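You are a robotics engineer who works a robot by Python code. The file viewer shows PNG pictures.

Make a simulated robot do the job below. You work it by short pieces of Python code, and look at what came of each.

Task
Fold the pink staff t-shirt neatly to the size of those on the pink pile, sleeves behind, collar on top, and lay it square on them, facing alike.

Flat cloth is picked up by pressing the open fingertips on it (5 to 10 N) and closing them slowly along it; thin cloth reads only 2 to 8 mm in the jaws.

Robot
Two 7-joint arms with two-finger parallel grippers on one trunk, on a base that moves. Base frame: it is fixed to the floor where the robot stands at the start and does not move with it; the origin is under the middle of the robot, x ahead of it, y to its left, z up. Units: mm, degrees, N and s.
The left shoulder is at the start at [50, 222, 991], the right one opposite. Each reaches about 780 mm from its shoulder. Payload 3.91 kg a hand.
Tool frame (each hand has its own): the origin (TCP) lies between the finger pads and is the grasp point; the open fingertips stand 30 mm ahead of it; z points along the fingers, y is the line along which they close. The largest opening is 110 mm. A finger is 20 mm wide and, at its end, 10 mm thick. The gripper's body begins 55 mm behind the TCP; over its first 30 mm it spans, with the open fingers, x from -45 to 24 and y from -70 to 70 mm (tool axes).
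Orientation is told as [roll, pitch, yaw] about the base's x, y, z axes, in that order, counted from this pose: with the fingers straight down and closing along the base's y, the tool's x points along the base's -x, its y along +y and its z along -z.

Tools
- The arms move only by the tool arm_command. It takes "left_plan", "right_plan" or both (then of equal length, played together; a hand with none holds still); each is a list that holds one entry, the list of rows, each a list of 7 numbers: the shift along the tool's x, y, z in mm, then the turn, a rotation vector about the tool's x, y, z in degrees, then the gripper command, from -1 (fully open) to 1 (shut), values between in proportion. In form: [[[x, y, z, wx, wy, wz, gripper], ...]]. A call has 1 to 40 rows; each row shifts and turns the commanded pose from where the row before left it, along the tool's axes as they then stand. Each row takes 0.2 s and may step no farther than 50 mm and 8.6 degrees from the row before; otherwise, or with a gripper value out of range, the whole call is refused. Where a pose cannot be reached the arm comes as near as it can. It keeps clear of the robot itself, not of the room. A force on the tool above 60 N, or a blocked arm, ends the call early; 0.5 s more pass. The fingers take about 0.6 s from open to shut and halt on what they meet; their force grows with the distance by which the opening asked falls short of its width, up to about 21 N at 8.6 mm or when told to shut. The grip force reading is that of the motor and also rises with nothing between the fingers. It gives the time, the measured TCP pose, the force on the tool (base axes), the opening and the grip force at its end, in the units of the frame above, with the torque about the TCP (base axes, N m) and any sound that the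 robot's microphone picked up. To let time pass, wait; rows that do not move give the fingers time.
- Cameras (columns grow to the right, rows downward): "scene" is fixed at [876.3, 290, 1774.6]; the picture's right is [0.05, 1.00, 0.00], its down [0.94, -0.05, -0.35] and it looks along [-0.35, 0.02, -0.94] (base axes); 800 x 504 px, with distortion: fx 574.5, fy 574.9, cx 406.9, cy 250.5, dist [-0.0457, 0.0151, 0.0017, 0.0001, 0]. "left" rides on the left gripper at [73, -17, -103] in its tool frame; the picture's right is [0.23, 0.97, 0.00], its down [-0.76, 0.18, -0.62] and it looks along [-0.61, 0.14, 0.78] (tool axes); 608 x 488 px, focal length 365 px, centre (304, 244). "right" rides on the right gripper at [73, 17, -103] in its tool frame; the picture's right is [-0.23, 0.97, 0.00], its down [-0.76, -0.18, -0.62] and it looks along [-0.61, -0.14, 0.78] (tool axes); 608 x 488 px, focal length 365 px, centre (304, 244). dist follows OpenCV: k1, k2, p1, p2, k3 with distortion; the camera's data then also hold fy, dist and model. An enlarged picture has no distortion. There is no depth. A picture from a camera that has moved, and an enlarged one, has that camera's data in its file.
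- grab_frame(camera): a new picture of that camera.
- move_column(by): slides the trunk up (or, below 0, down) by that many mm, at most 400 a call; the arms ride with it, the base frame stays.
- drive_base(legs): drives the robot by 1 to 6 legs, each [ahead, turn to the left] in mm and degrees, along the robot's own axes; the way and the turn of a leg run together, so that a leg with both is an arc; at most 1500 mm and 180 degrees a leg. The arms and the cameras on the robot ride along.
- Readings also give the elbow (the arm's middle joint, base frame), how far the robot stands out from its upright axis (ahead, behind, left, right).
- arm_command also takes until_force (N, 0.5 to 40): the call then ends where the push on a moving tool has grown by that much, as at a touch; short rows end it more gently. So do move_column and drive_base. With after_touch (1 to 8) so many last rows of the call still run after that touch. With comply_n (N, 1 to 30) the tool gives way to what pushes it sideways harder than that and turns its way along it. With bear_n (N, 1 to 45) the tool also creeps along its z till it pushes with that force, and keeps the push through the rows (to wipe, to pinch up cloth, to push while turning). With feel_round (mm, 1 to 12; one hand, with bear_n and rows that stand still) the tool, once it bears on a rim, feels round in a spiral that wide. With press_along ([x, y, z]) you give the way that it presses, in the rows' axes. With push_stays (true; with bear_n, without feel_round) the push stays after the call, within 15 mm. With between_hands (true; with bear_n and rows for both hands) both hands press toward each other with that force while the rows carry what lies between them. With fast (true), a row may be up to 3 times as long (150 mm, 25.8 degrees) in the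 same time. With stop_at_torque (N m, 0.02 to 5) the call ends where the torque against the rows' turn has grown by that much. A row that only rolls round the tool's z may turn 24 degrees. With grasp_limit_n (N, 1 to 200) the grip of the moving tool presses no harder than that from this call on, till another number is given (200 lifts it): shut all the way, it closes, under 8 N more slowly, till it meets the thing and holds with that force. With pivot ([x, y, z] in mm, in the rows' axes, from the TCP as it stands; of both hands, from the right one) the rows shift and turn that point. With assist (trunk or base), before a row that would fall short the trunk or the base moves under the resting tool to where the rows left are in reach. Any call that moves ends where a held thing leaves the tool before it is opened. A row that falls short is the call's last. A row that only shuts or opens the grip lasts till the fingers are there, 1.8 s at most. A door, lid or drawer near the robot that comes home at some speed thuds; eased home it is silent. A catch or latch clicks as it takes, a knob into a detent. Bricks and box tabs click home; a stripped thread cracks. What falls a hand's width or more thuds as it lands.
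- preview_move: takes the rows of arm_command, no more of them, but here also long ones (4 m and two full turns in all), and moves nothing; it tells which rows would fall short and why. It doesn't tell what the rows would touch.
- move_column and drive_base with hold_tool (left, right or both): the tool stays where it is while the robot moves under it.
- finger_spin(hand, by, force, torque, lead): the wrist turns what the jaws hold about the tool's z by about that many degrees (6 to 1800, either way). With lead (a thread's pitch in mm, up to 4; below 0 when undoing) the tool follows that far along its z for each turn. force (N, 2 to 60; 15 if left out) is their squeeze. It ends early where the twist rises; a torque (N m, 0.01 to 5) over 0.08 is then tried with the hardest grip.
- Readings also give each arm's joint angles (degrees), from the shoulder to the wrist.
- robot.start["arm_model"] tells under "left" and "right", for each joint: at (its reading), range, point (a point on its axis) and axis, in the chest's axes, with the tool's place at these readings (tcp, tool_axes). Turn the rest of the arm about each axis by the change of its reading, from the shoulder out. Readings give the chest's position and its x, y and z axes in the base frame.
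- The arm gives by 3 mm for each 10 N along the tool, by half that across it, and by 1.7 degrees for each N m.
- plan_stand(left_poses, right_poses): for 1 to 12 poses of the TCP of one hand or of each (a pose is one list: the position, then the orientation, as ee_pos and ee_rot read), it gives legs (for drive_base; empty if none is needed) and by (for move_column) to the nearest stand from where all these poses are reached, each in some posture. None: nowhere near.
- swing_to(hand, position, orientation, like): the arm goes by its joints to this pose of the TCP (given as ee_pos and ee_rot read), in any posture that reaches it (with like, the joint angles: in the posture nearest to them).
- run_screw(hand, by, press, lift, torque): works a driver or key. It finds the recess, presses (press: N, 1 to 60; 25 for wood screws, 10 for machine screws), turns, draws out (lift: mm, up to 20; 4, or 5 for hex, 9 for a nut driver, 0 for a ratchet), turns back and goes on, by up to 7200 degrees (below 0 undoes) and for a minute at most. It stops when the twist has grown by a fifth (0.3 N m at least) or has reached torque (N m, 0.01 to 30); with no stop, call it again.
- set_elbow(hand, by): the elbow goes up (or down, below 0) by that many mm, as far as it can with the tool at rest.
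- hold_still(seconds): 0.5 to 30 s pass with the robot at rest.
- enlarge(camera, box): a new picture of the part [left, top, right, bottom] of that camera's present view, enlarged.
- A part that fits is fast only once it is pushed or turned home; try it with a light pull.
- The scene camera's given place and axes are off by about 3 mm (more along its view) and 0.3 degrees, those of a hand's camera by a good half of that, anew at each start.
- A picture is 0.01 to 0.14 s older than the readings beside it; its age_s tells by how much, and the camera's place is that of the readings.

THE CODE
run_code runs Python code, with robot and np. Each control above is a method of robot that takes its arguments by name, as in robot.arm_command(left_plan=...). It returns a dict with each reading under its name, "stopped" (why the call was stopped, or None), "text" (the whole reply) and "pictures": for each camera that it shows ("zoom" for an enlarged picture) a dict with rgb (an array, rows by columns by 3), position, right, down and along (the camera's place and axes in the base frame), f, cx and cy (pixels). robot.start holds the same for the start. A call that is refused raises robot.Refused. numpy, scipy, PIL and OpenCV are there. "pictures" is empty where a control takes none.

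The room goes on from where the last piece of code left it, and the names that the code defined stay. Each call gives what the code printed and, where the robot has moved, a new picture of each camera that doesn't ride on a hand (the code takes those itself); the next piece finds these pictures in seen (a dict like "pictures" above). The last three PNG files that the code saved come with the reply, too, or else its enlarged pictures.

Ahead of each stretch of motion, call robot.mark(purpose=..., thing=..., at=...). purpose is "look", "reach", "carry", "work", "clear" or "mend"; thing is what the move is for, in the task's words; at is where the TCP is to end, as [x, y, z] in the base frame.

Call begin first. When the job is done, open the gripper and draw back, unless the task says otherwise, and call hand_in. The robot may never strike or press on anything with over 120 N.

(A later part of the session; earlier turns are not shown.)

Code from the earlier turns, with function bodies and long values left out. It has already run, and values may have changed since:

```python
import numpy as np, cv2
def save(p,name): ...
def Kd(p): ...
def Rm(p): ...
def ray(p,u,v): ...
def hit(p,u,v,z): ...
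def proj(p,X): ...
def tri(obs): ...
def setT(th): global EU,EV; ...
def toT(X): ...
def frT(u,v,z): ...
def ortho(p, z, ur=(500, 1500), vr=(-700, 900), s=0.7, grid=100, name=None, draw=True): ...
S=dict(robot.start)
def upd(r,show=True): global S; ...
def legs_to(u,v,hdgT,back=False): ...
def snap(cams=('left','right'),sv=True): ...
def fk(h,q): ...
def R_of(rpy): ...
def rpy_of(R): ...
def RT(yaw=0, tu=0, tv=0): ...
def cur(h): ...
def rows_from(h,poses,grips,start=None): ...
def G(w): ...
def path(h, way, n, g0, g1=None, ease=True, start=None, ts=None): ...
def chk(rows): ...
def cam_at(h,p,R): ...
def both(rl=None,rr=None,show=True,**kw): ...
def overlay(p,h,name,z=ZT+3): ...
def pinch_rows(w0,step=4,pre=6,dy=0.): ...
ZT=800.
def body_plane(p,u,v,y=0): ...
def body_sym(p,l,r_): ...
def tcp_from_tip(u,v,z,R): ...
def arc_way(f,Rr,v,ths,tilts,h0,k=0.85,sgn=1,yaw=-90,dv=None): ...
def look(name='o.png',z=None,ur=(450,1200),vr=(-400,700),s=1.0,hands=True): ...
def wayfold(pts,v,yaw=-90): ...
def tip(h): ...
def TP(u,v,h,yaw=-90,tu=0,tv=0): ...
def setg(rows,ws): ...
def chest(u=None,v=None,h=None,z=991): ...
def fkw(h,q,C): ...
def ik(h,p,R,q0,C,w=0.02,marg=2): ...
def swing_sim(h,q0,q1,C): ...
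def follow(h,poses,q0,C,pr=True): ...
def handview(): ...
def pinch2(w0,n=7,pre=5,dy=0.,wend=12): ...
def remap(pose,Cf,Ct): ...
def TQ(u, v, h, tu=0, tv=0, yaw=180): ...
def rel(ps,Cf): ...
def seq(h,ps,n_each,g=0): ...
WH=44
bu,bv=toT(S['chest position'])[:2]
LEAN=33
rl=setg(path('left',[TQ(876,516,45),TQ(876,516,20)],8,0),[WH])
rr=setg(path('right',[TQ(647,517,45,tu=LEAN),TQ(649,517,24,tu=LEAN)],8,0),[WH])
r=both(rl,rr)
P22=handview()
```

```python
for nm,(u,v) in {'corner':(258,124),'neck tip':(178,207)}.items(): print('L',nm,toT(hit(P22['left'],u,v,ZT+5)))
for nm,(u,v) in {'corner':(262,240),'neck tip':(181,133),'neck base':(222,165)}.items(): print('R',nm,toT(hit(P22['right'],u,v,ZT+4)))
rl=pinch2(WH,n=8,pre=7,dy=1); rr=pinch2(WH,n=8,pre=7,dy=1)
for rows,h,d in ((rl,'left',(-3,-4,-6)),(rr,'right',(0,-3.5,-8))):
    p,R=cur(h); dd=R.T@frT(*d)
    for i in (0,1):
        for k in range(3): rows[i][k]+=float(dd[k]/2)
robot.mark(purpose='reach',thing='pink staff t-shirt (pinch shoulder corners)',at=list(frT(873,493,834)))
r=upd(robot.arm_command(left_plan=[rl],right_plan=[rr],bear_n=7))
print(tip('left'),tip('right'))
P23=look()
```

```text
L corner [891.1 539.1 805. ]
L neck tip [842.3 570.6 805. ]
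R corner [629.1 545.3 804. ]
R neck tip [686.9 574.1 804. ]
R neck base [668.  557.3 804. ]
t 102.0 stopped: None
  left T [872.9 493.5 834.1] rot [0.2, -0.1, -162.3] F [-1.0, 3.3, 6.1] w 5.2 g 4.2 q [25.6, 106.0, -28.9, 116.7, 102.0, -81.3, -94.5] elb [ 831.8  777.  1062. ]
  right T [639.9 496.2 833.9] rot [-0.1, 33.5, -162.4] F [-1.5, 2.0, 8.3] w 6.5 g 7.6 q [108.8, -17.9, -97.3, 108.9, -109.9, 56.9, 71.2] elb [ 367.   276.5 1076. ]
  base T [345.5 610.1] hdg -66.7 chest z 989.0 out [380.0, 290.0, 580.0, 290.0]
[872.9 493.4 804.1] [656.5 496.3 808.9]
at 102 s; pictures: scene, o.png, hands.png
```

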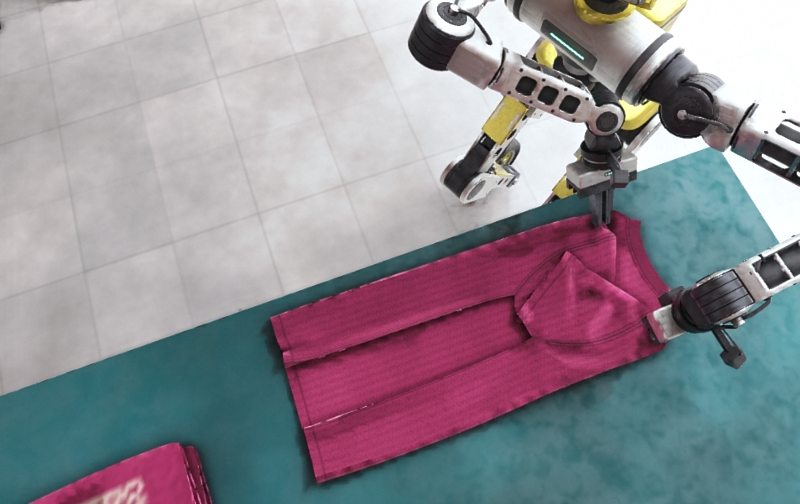

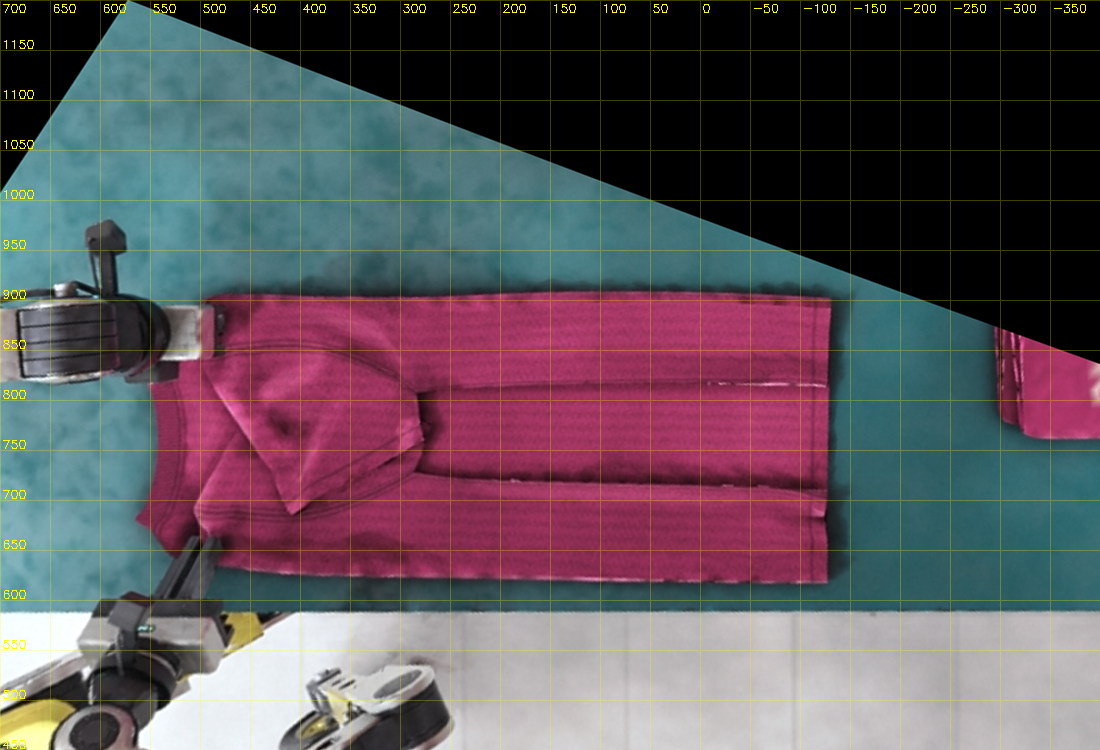

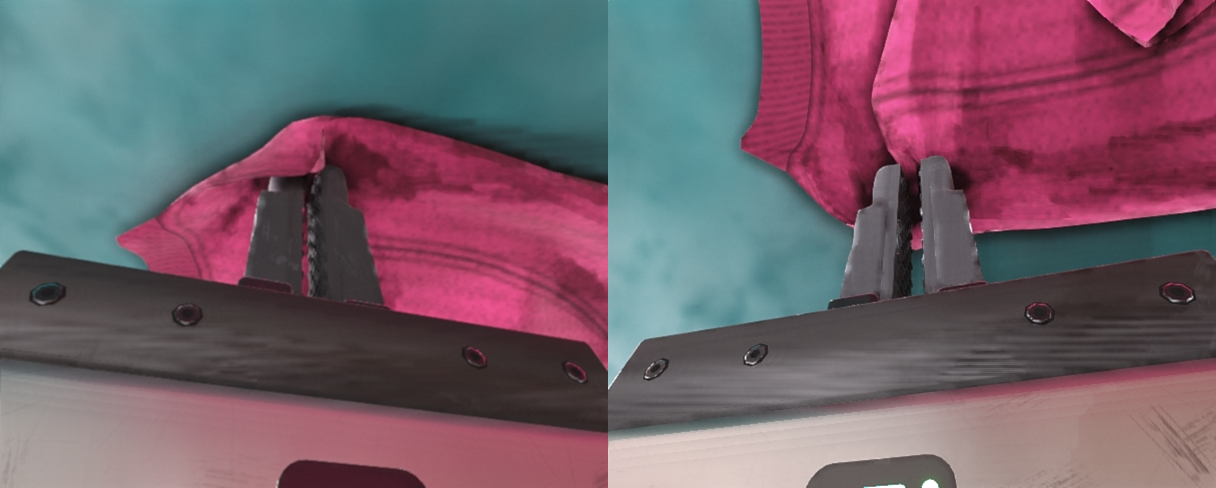

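```python
wl=[TQ(872,482,35,tv=5),TQ(868,450,78,tv=16),TQ(862,400,110,tv=28)]
wr=[TQ(656,485,40,tu=LEAN,tv=5),TQ(651,453,82,tu=LEAN,tv=16),TQ(645,403,113,tu=LEAN,tv=28)]
rl=path('left',wl,11,1,ts=[0,1,2,3]); rr=path('right',wr,11,1,ts=[0,1,2,3]); print(chk(rl),chk(rr))
robot.mark(purpose='work',thing='pink staff t-shirt (fold collar end onto hem)',at=list(wl[-1][0]))
r=both(rl,rr); assert r is not None
P24=look()
ZA=robot.enlarge(camera='scene',box=[480,170,740,400])['pictures']['zoom']; save(ZA,'z1.png')
```

```text
(20.1, 3.7) (19.7, 3.7)
t 104.7 stopped: None
  left T [861.2 385.1 932.5] rot [-28.1, 0.3, -162.8] F [-0.6, 1.5, -1.0] w 2.8 g 20.9 q [-40.1, 138.7, 29.3, 81.5, 125.3, -104.8, -97.4] elb [ 808.9  574.5 1153. ]
  right T [628.7 389.2 932.4] rot [-31.9, 28.4, -179.2] F [0.1, 1.2, -1.5] w 4.8 g 4.0 q [96.9, 6.3, -80.6, 100.2, -75.2, 57.4, 35.2] elb [ 266.8  198.  1027. ]
  base T [345.5 610.1] hdg -66.7 chest z 988.3 out [540.0, 290.0, 480.0, 290.0]
at 105 s; pictures: scene, o.png, hands.png, z1.png
```

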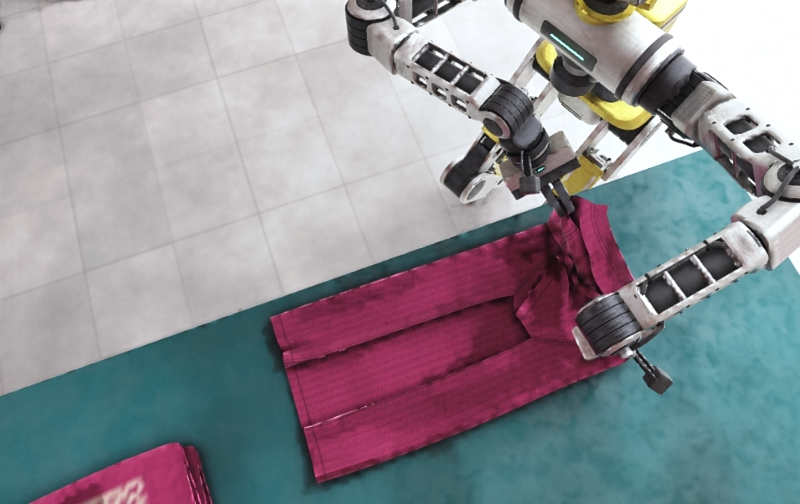

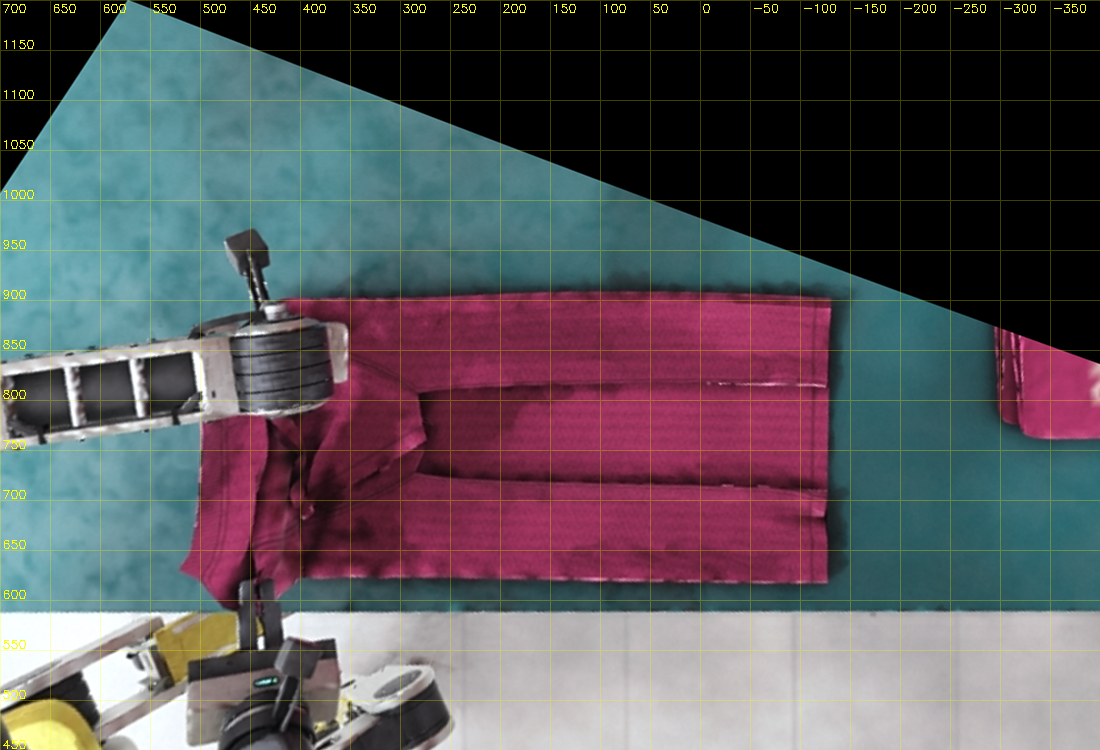

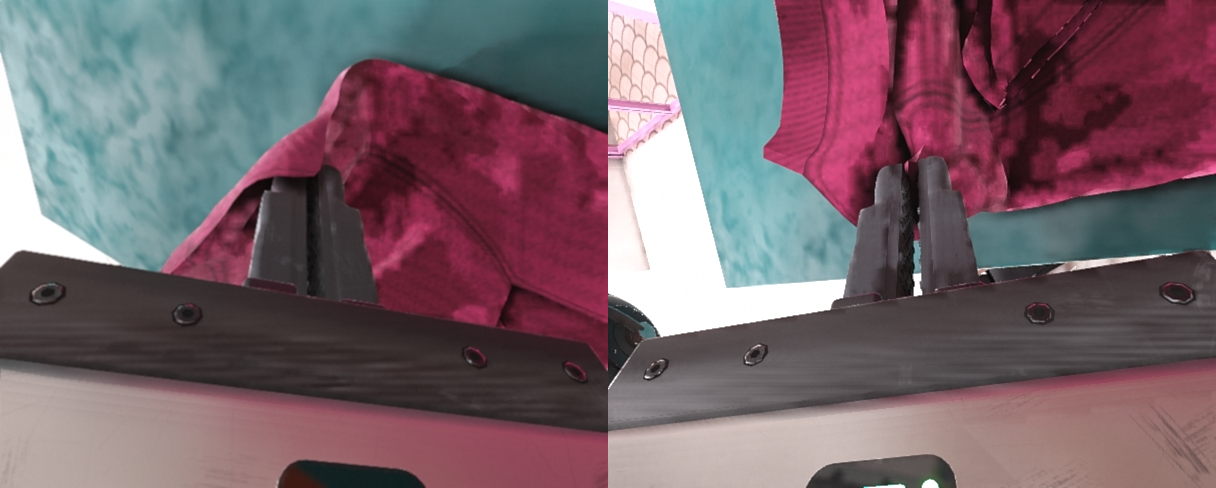

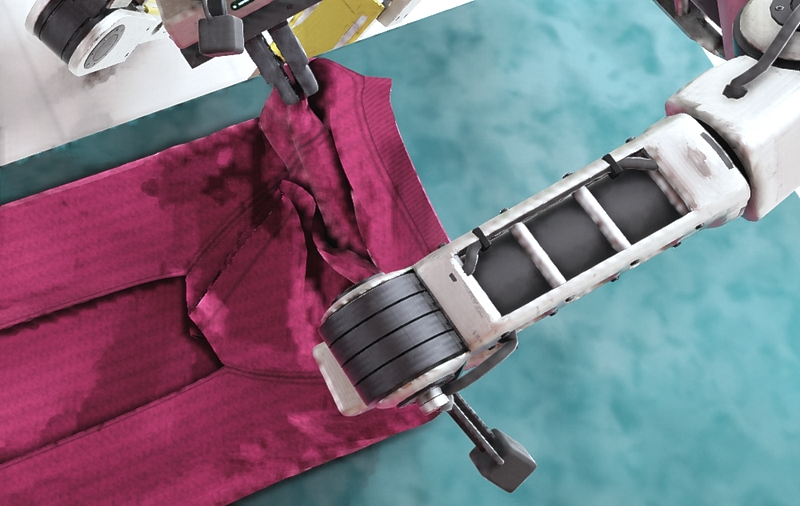

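```python
robot.mark(purpose='work',thing='pink staff t-shirt (fold collar end onto hem)',at=list(TQ(877,-30,110,tv=28)[0]))
r=upd(robot.drive_base(legs=[[0,-19.5]],hold_tool='both')); assert r['stopped'] is None
print(tip('left'),tip('right'))
P25=look()
```

```text
t 108.7 stopped: None
  left T [860.5 383.3 932.1] rot [-28.3, 0.0, -162.9] F [-0.6, 0.8, -0.4] w 2.8 g 21.4 q [6.6, 114.1, -7.8, 98.0, 113.8, -114.6, -89.6] elb [ 845.5  580.8 1110. ]
  right T [628.  388.1 931.8] rot [-32.3, 28.3, 180.0] F [0.0, -0.9, -0.6] w 4.8 g 4.6 q [95.0, -15.7, -78.3, 82.7, -69.3, 62.3, 19.1] elb [ 245.  272. 1018.]
  base T [348.9 605.6] hdg -86.8 chest z 989.6 out [390.0, 290.0, 600.0, 290.0]
[860.6 397.5 905.7] [644.3 399.8 909.5]
at 109 s; pictures: scene, o.png, hands.png
```

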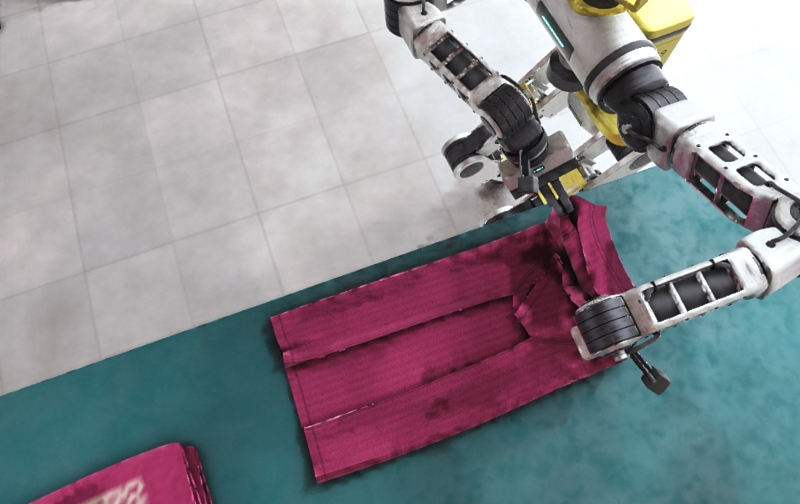

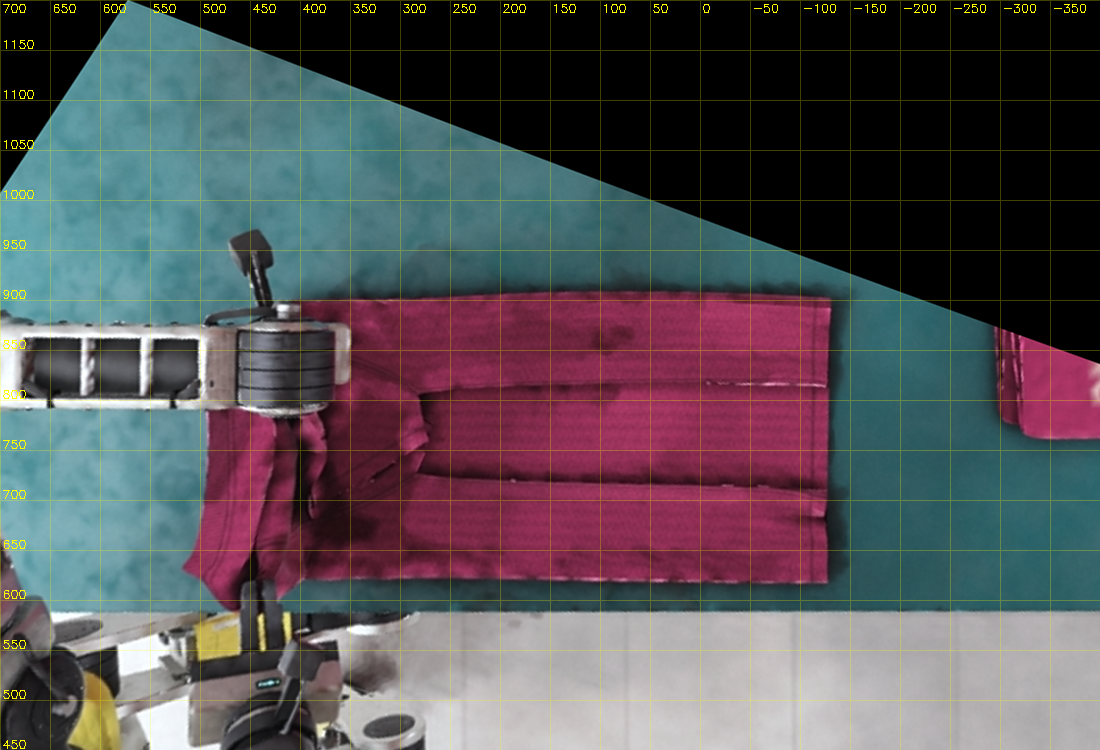

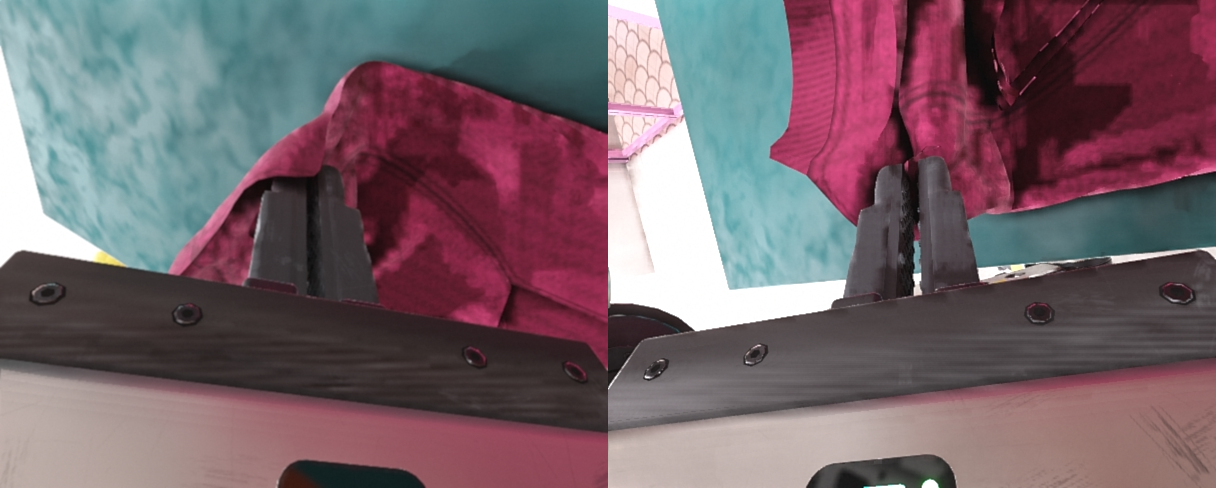

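```python
r=upd(robot.drive_base(legs=[[370,0]]))
print(tip('left'),tip('right'))
P26=look()
ZA=robot.enlarge(camera='scene',box=[260,240,620,490])['pictures']['zoom']; save(ZA,'z1.png')
```

```text
t 111.5 stopped: None
  left T [880.8  10.3 932.3] rot [-28.3, 0.1, -163.1] F [-0.3, 0.2, -1.2] w 2.8 g 21.3 q [6.5, 114.1, -7.7, 98.0, 113.8, -114.6, -89.6] elb [ 866.6  208.3 1110. ]
  right T [648.2  16.1 931.7] rot [-32.4, 28.3, 179.7] F [0.3, -0.1, -1.0] w 4.8 g 4.4 q [94.9, -15.7, -78.4, 82.7, -69.3, 62.3, 19.1] elb [ 264.5  -99.  1018. ]
  base T [369.6 234.9] hdg -86.9 chest z 989.6 out [390.0, 290.0, 600.0, 290.0]
[881.   24.5 905.9] [664.5  27.8 909.4]
at 112 s; pictures: scene, o.png, hands.png, z1.png
```

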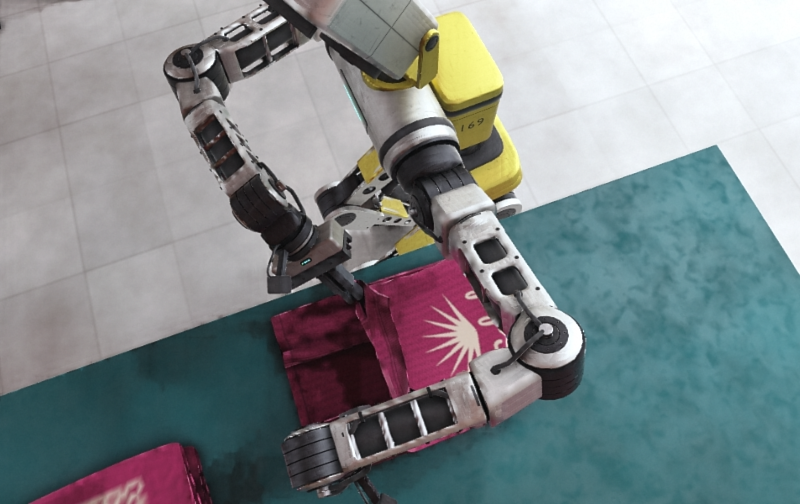

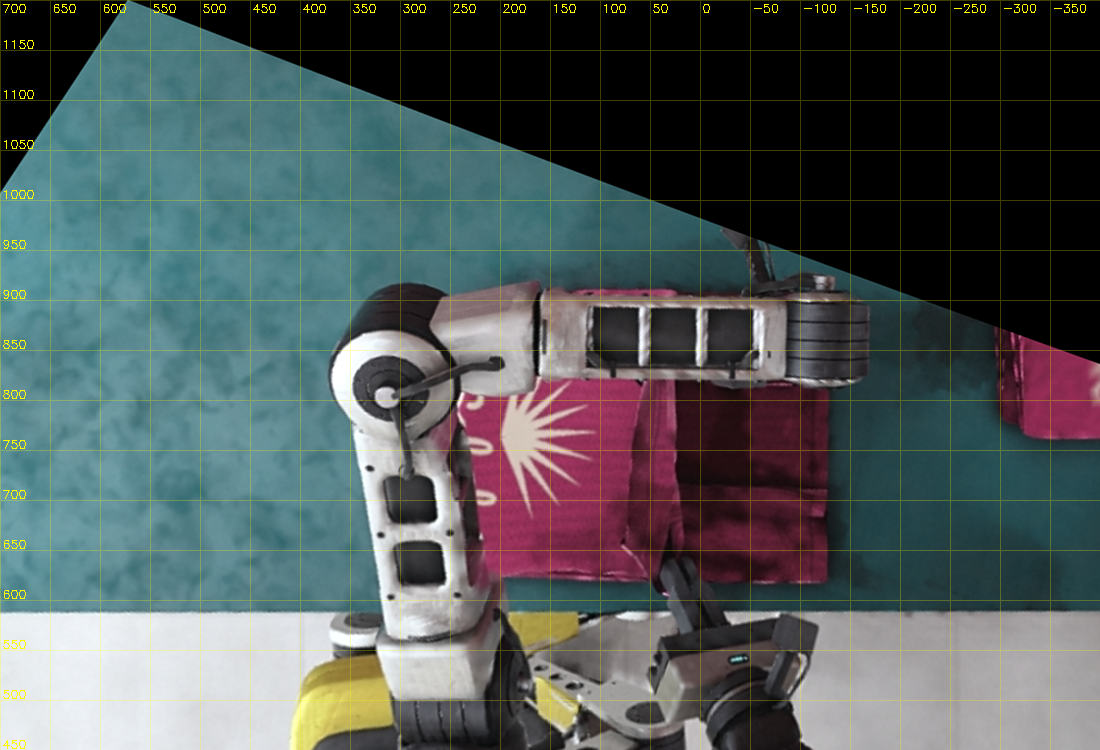

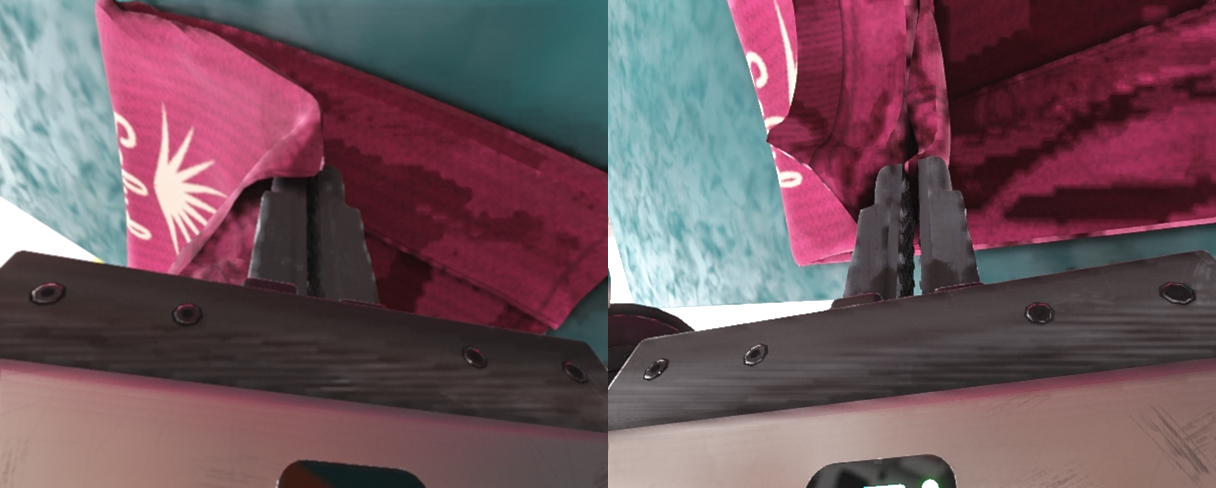

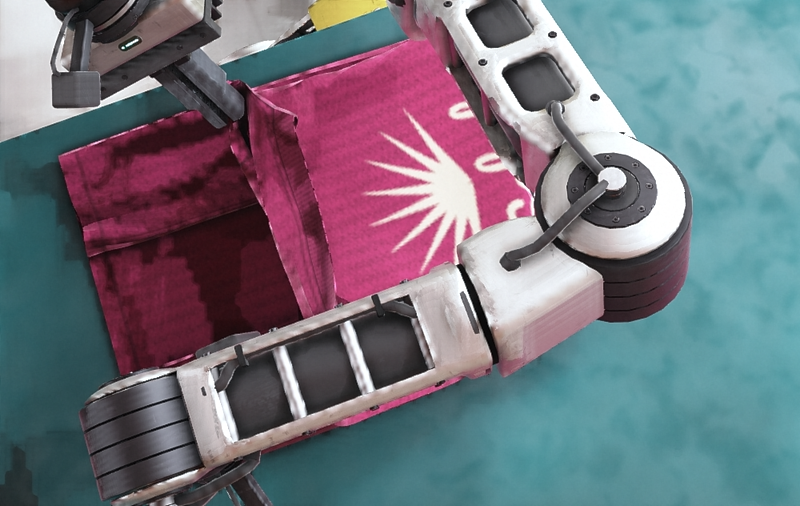

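```python
for z in (808,816):
    print(z,'L fold',[toT(hit(P26['left'],u,v,z))[:2] for u,v in((100,3),(115,125),(130,265))],'R fold',[toT(hit(P26['right'],u,v,z))[:2] for u,v in((193,265),(160,140),(122,0))])
print('hem far',toT(hit(P26['left'],557,328,803)))
Cn=chest()
for v,tvl,tvr in ((-45,55,48),(-72,55,48),(-72,70,55)):
    wl=[TQ(872,(v+25)/2-8,72,tv=42),TQ(868,v,32,tv=tvl)]; wr=[TQ(654,(v+28)/2-8,76,tu=LEAN,tv=38),TQ(648,v+3,36,tu=LEAN,tv=tvr)]
    print(v,robot.preview_move(left_plan=[path('left',wl,10,1)],right_plan=[path('right',wr,10,1)])['text'])
```

```text
808 L fold [array([892.7, 260. ]), array([797.6, 256.5]), array([624.1, 254.1])] R fold [array([625.6, 249.7]), array([752.9, 254.8]), array([890.5, 261.9])]
816 L fold [array([894.8, 249.8]), array([803.2, 246.5]), array([635.9, 244.1])] R fold [array([626.5, 238.8]), array([749.4, 243.8]), array([882.1, 250.6])]
hem far [ 805.3 -130.1  803. ]
-45 every row is in reach
-72 every row is in reach
-72 left hand would fall short: row 8, 9, 10 (row 8: joint 2, 6 at its end (1 is at the shoulder); short by 7.0 mm and 3.0 degrees; no clear posture reaches the last pose from here; it does with the base 100.0 mm ahead and 0.0 to the left; it does with the tool turned by [-9.0, -7.0, -10.0] degrees about the base axes; with assist the robot looks for a place from which the rows are in reach)
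at 112 s; pictures: scene
```

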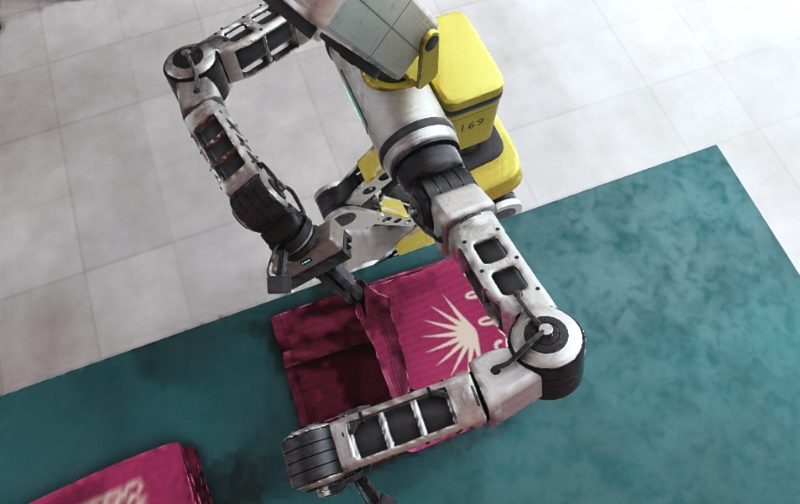

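```python
wl=[TQ(874,-30,78,tv=45),TQ(868,-70,40,tv=62)]; wr=[TQ(657,-27,82,tu=LEAN,tv=41),TQ(652,-67,44,tu=LEAN,tv=56)]
rl=path('left',wl,11,1); rr=path('right',wr,11,1); print(chk(rl),chk(rr))
robot.mark(purpose='work',thing='pink staff t-shirt (fold collar end onto hem)',at=list(wl[-1][0]))
r=both(rl,rr); assert r is not None
P27=look()
ZA=robot.enlarge(camera='scene',box=[220,240,580,490])['pictures']['zoom']; save(ZA,'z1.png')
for z in (808,816):
    pass
```

```text
(14.8, 3.8) (14.6, 3.1)
NOT RUN: left hand would fall short: row 11 (row 11: joint 2, 6 at its end (1 is at the shoulder); short by 7.0 mm and 2.0 degrees; the last pose is in reach with the trunk moved by 150.0 mm; with assist the robot looks for a place from which the rows are in reach)
Traceback (most recent call last):
  File "code56", line 5, in <module>
    r=both(rl,rr); assert r is not None
                          ^^^^^^^^^^^^^
AssertionError
at 112 s; pictures: scene
```

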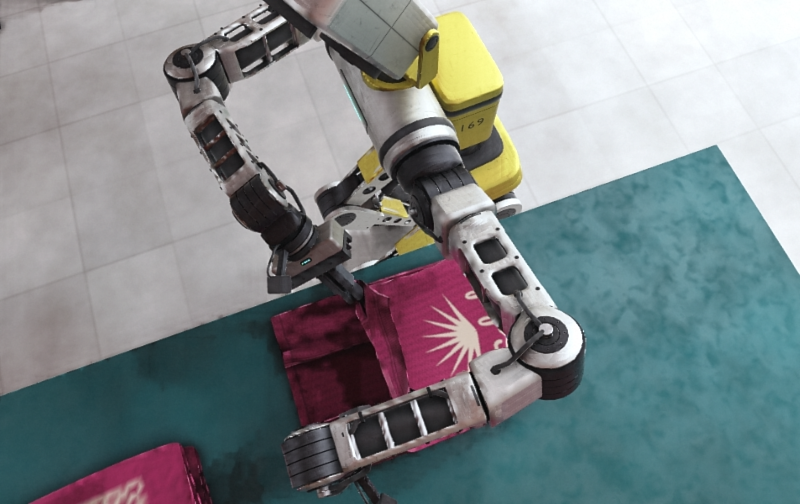

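```python
wl=[TQ(874,-30,76,tv=42),TQ(868,-68,35,tv=56)]; wr=[TQ(657,-27,80,tu=LEAN,tv=40),TQ(652,-66,41,tu=LEAN,tv=54)]
rl=path('left',wl,11,1); rr=path('right',wr,11,1); print(chk(rl),chk(rr))
robot.mark(purpose='work',thing='pink staff t-shirt (fold collar end onto hem)',at=list(wl[-1][0]))
r=both(rl,rr); assert r is not None
P27=look()
ZA=robot.enlarge(camera='scene',box=[220,240,580,490])['pictures']['zoom']; save(ZA,'z1.png')
```

```text
(14.6, 3.1) (14.8, 2.9)
t 115.3 stopped: None
  left T [868.8 -92.9 852.4] rot [-55.9, -0.1, -162.5] F [0.1, 0.2, -1.2] w 2.9 g 21.4 q [-60.8, 140.5, 12.2, 59.8, 132.3, -114.9, -104.5] elb [ 790.7   -2.6 1086. ]
  right T [635.8 -86.5 855.6] rot [-58.6, 18.6, 169.7] F [0.2, -0.6, 0.0] w 4.7 g 4.0 q [76.1, -17.6, -74.9, 50.1, -54.4, 78.5, -8.0] elb [272.5 -90.  928. ]
  base T [369.7 234.4] hdg -86.9 chest z 990.0 out [560.0, 290.0, 580.0, 290.0]
at 116 s; pictures: scene, o.png, hands.png, z1.png
```

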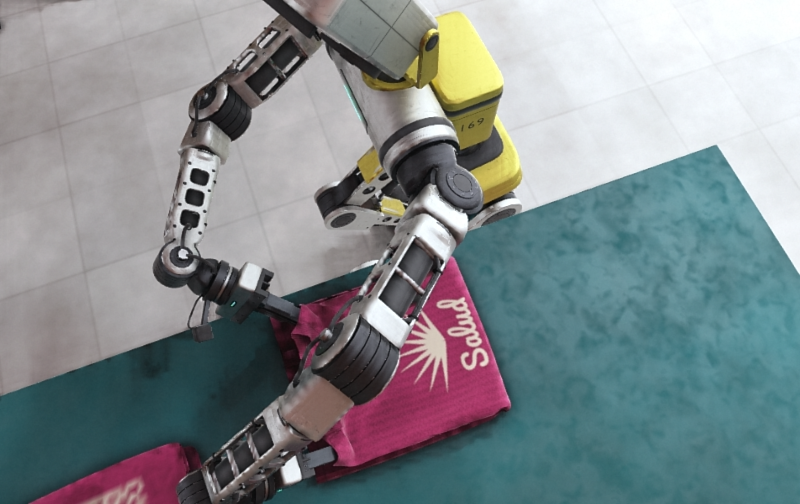

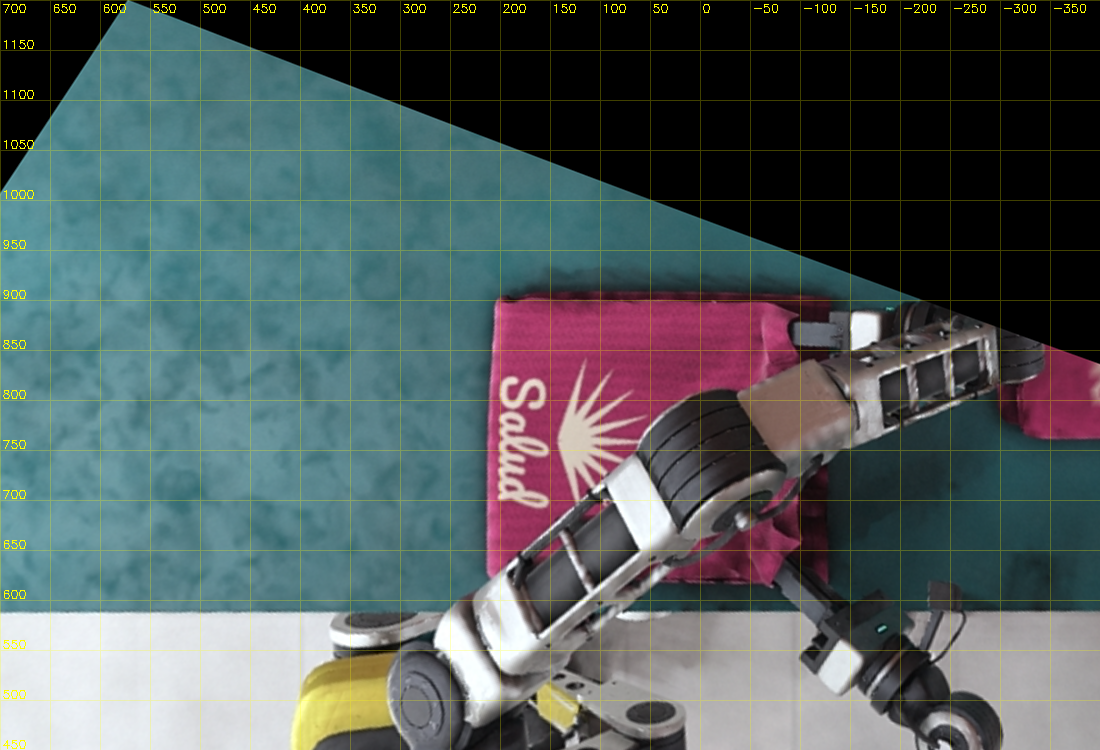

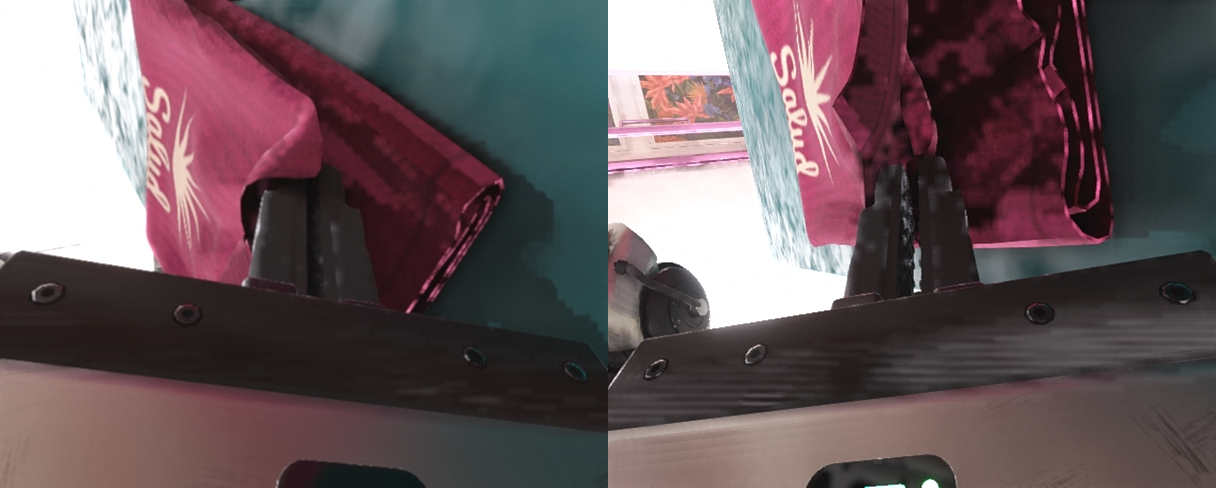

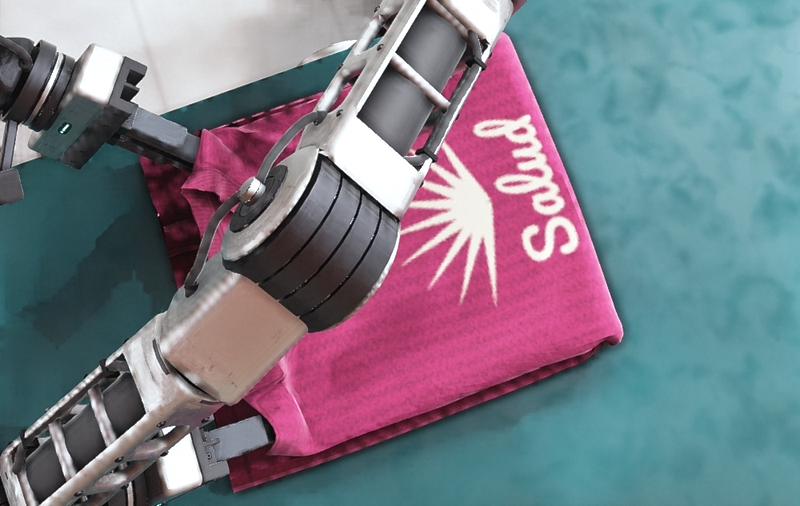

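```python
wl=[TQ(868,-70,42,tv=52),TQ(868,-88,44,tv=44)]; wr=[TQ(652,-68,47,tu=LEAN,tv=51),TQ(652,-86,48,tu=LEAN,tv=44)]
rl=setg(path('left',wl,6,1,ts=[0,1,2],ease=False),[16,26,36,44,48,48]); rr=setg(path('right',wr,6,1,ts=[0,1,2],ease=False),[16,26,36,44,48,48]); print(chk(rl),chk(rr))
robot.mark(purpose='clear',thing='pink staff t-shirt (shoulders)',at=list(wl[-1][0]))
r=both(rl,rr); assert r is not None
P28=look(ur=(520,1000),vr=(-300,300),s=1.6)
ZA=robot.enlarge(camera='scene',box=[220,270,430,490])['pictures']['zoom']; save(ZA,'z1.png')
```

```text
(7.3, 2.7) (7.5, 2.3)
t 117.7 stopped: None
  left T [ 867.3 -109.6  865.1] rot [-44.4, 0.0, -162.6] F [-0.7, 0.6, -2.7] w 47.8 g 0.1 q [-53.7, 138.0, 14.0, 63.4, 131.6, -108.9, -101.5] elb [ 799.2   17.7 1107. ]
  right T [ 635.9 -104.2  866.6] rot [-49.0, 23.2, 173.2] F [-1.3, 1.6, -0.3] w 47.6 g 0.1 q [80.8, -17.1, -75.8, 51.2, -58.4, 77.0, -9.7] elb [271.  -94.8 950. ]
  base T [369.7 234.4] hdg -86.9 chest z 989.9 out [560.0, 290.0, 580.0, 290.0]
at 119 s; pictures: scene, o.png, hands.png, z1.png
```

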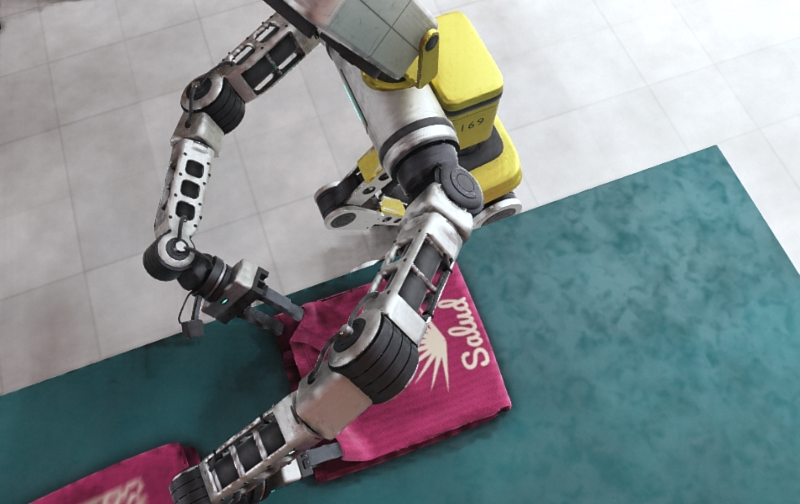

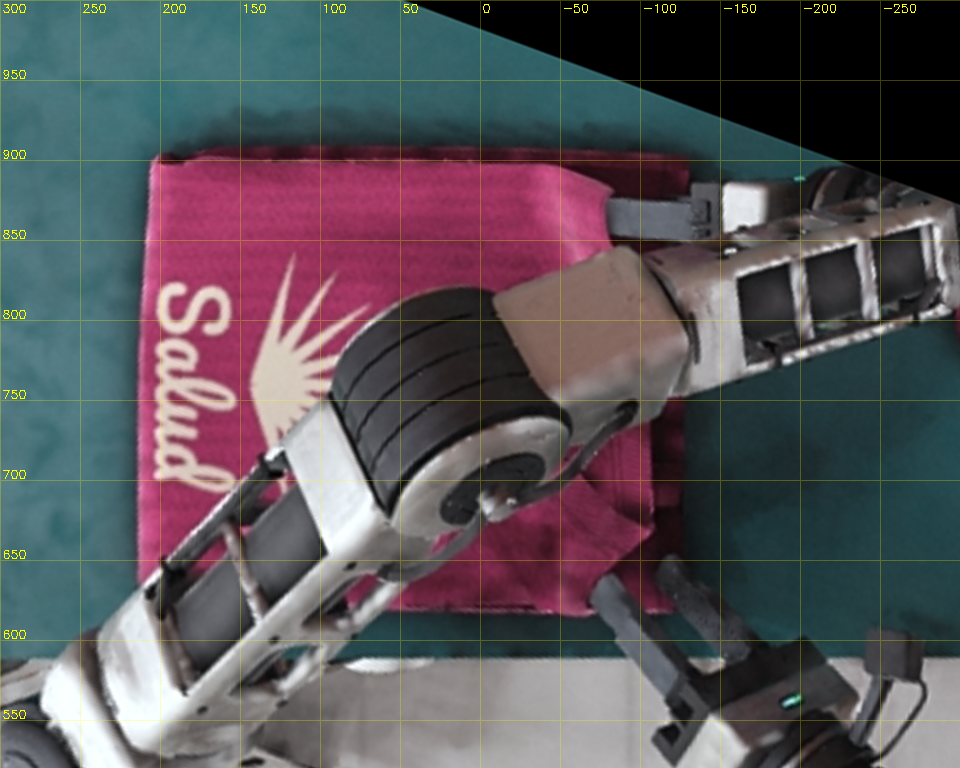

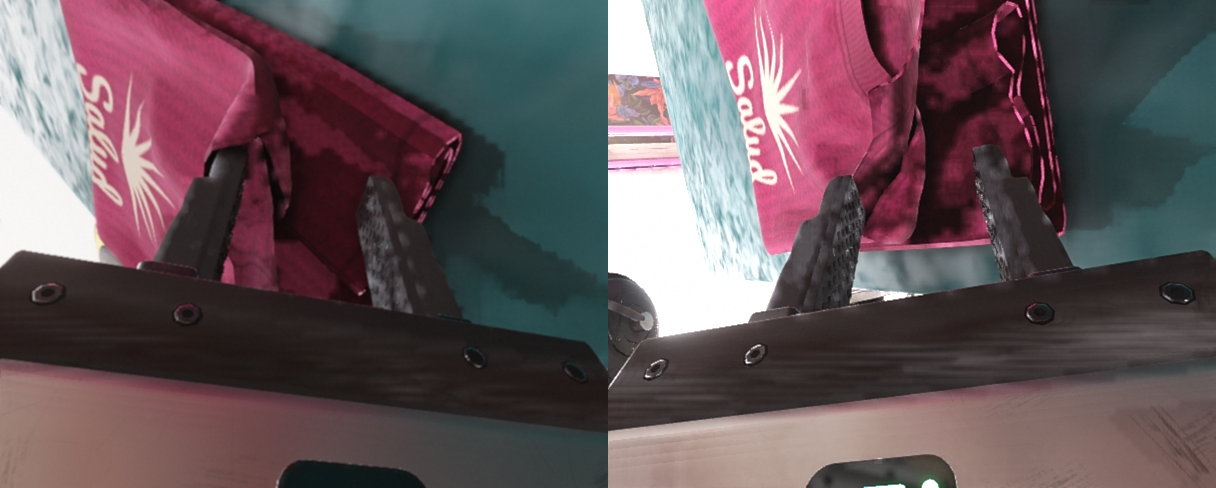

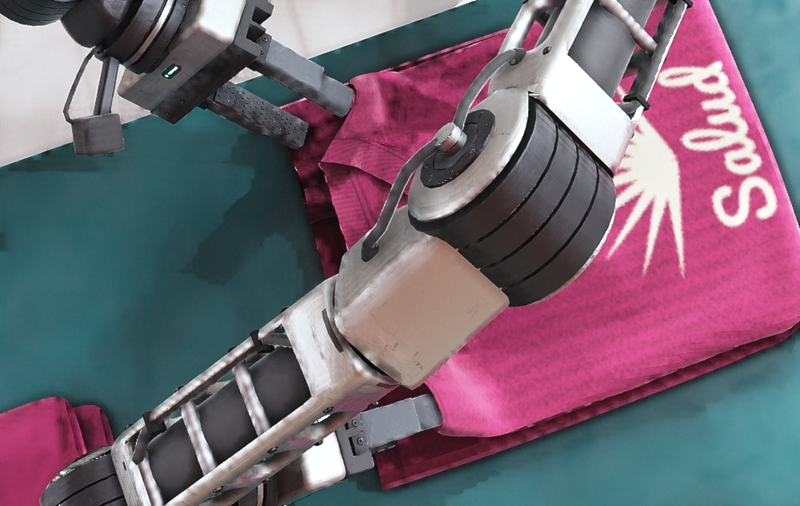

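```python
wl=[TQ(868,-120,37,tv=34),TQ(868,-160,34,tv=22),TQ(868,-185,50,tv=10)]; wr=[TQ(652,-118,41,tu=LEAN,tv=34),TQ(652,-158,38,tu=LEAN,tv=22),TQ(652,-183,54,tu=LEAN,tv=10)]
rl=setg(path('left',wl,10,1,ts=[0,1,2,3]),[48]); rr=setg(path('right',wr,10,1,ts=[0,1,2,3]),[48]); print(chk(rl),chk(rr))
robot.mark(purpose='clear',thing='pink staff t-shirt (shoulders)',at=list(wl[-1][0]))
r=both(rl,rr); assert r is not None
P29=look(ur=(520,1000),vr=(-300,300),s=1.6)
ZA=robot.enlarge(camera='scene',box=[220,270,430,490])['pictures']['zoom']; save(ZA,'z1.png')
```

```text
(13.6, 4.4) (13.9, 4.4)
t 121.8 stopped: None
  left T [ 867.9 -189.8  880.4] rot [-9.8, 0.0, -162.5] F [-0.7, 1.4, -0.6] w 47.8 g 0.0 q [-43.8, 131.6, 21.1, 67.8, 128.1, -86.0, -96.5] elb [ 819.8   56.3 1123. ]
  right T [ 635.2 -187.   878.5] rot [-11.8, 32.3, -168.8] F [-0.1, 1.6, -0.4] w 47.6 g 0.0 q [91.8, -16.8, -81.8, 50.1, -73.4, 69.2, -19.7] elb [ 269.8  -98.6 1002. ]
  base T [369.7 234.4] hdg -86.9 chest z 990.0 out [530.0, 290.0, 580.0, 290.0]
at 122 s; pictures: scene, o.png, hands.png, z1.png
```

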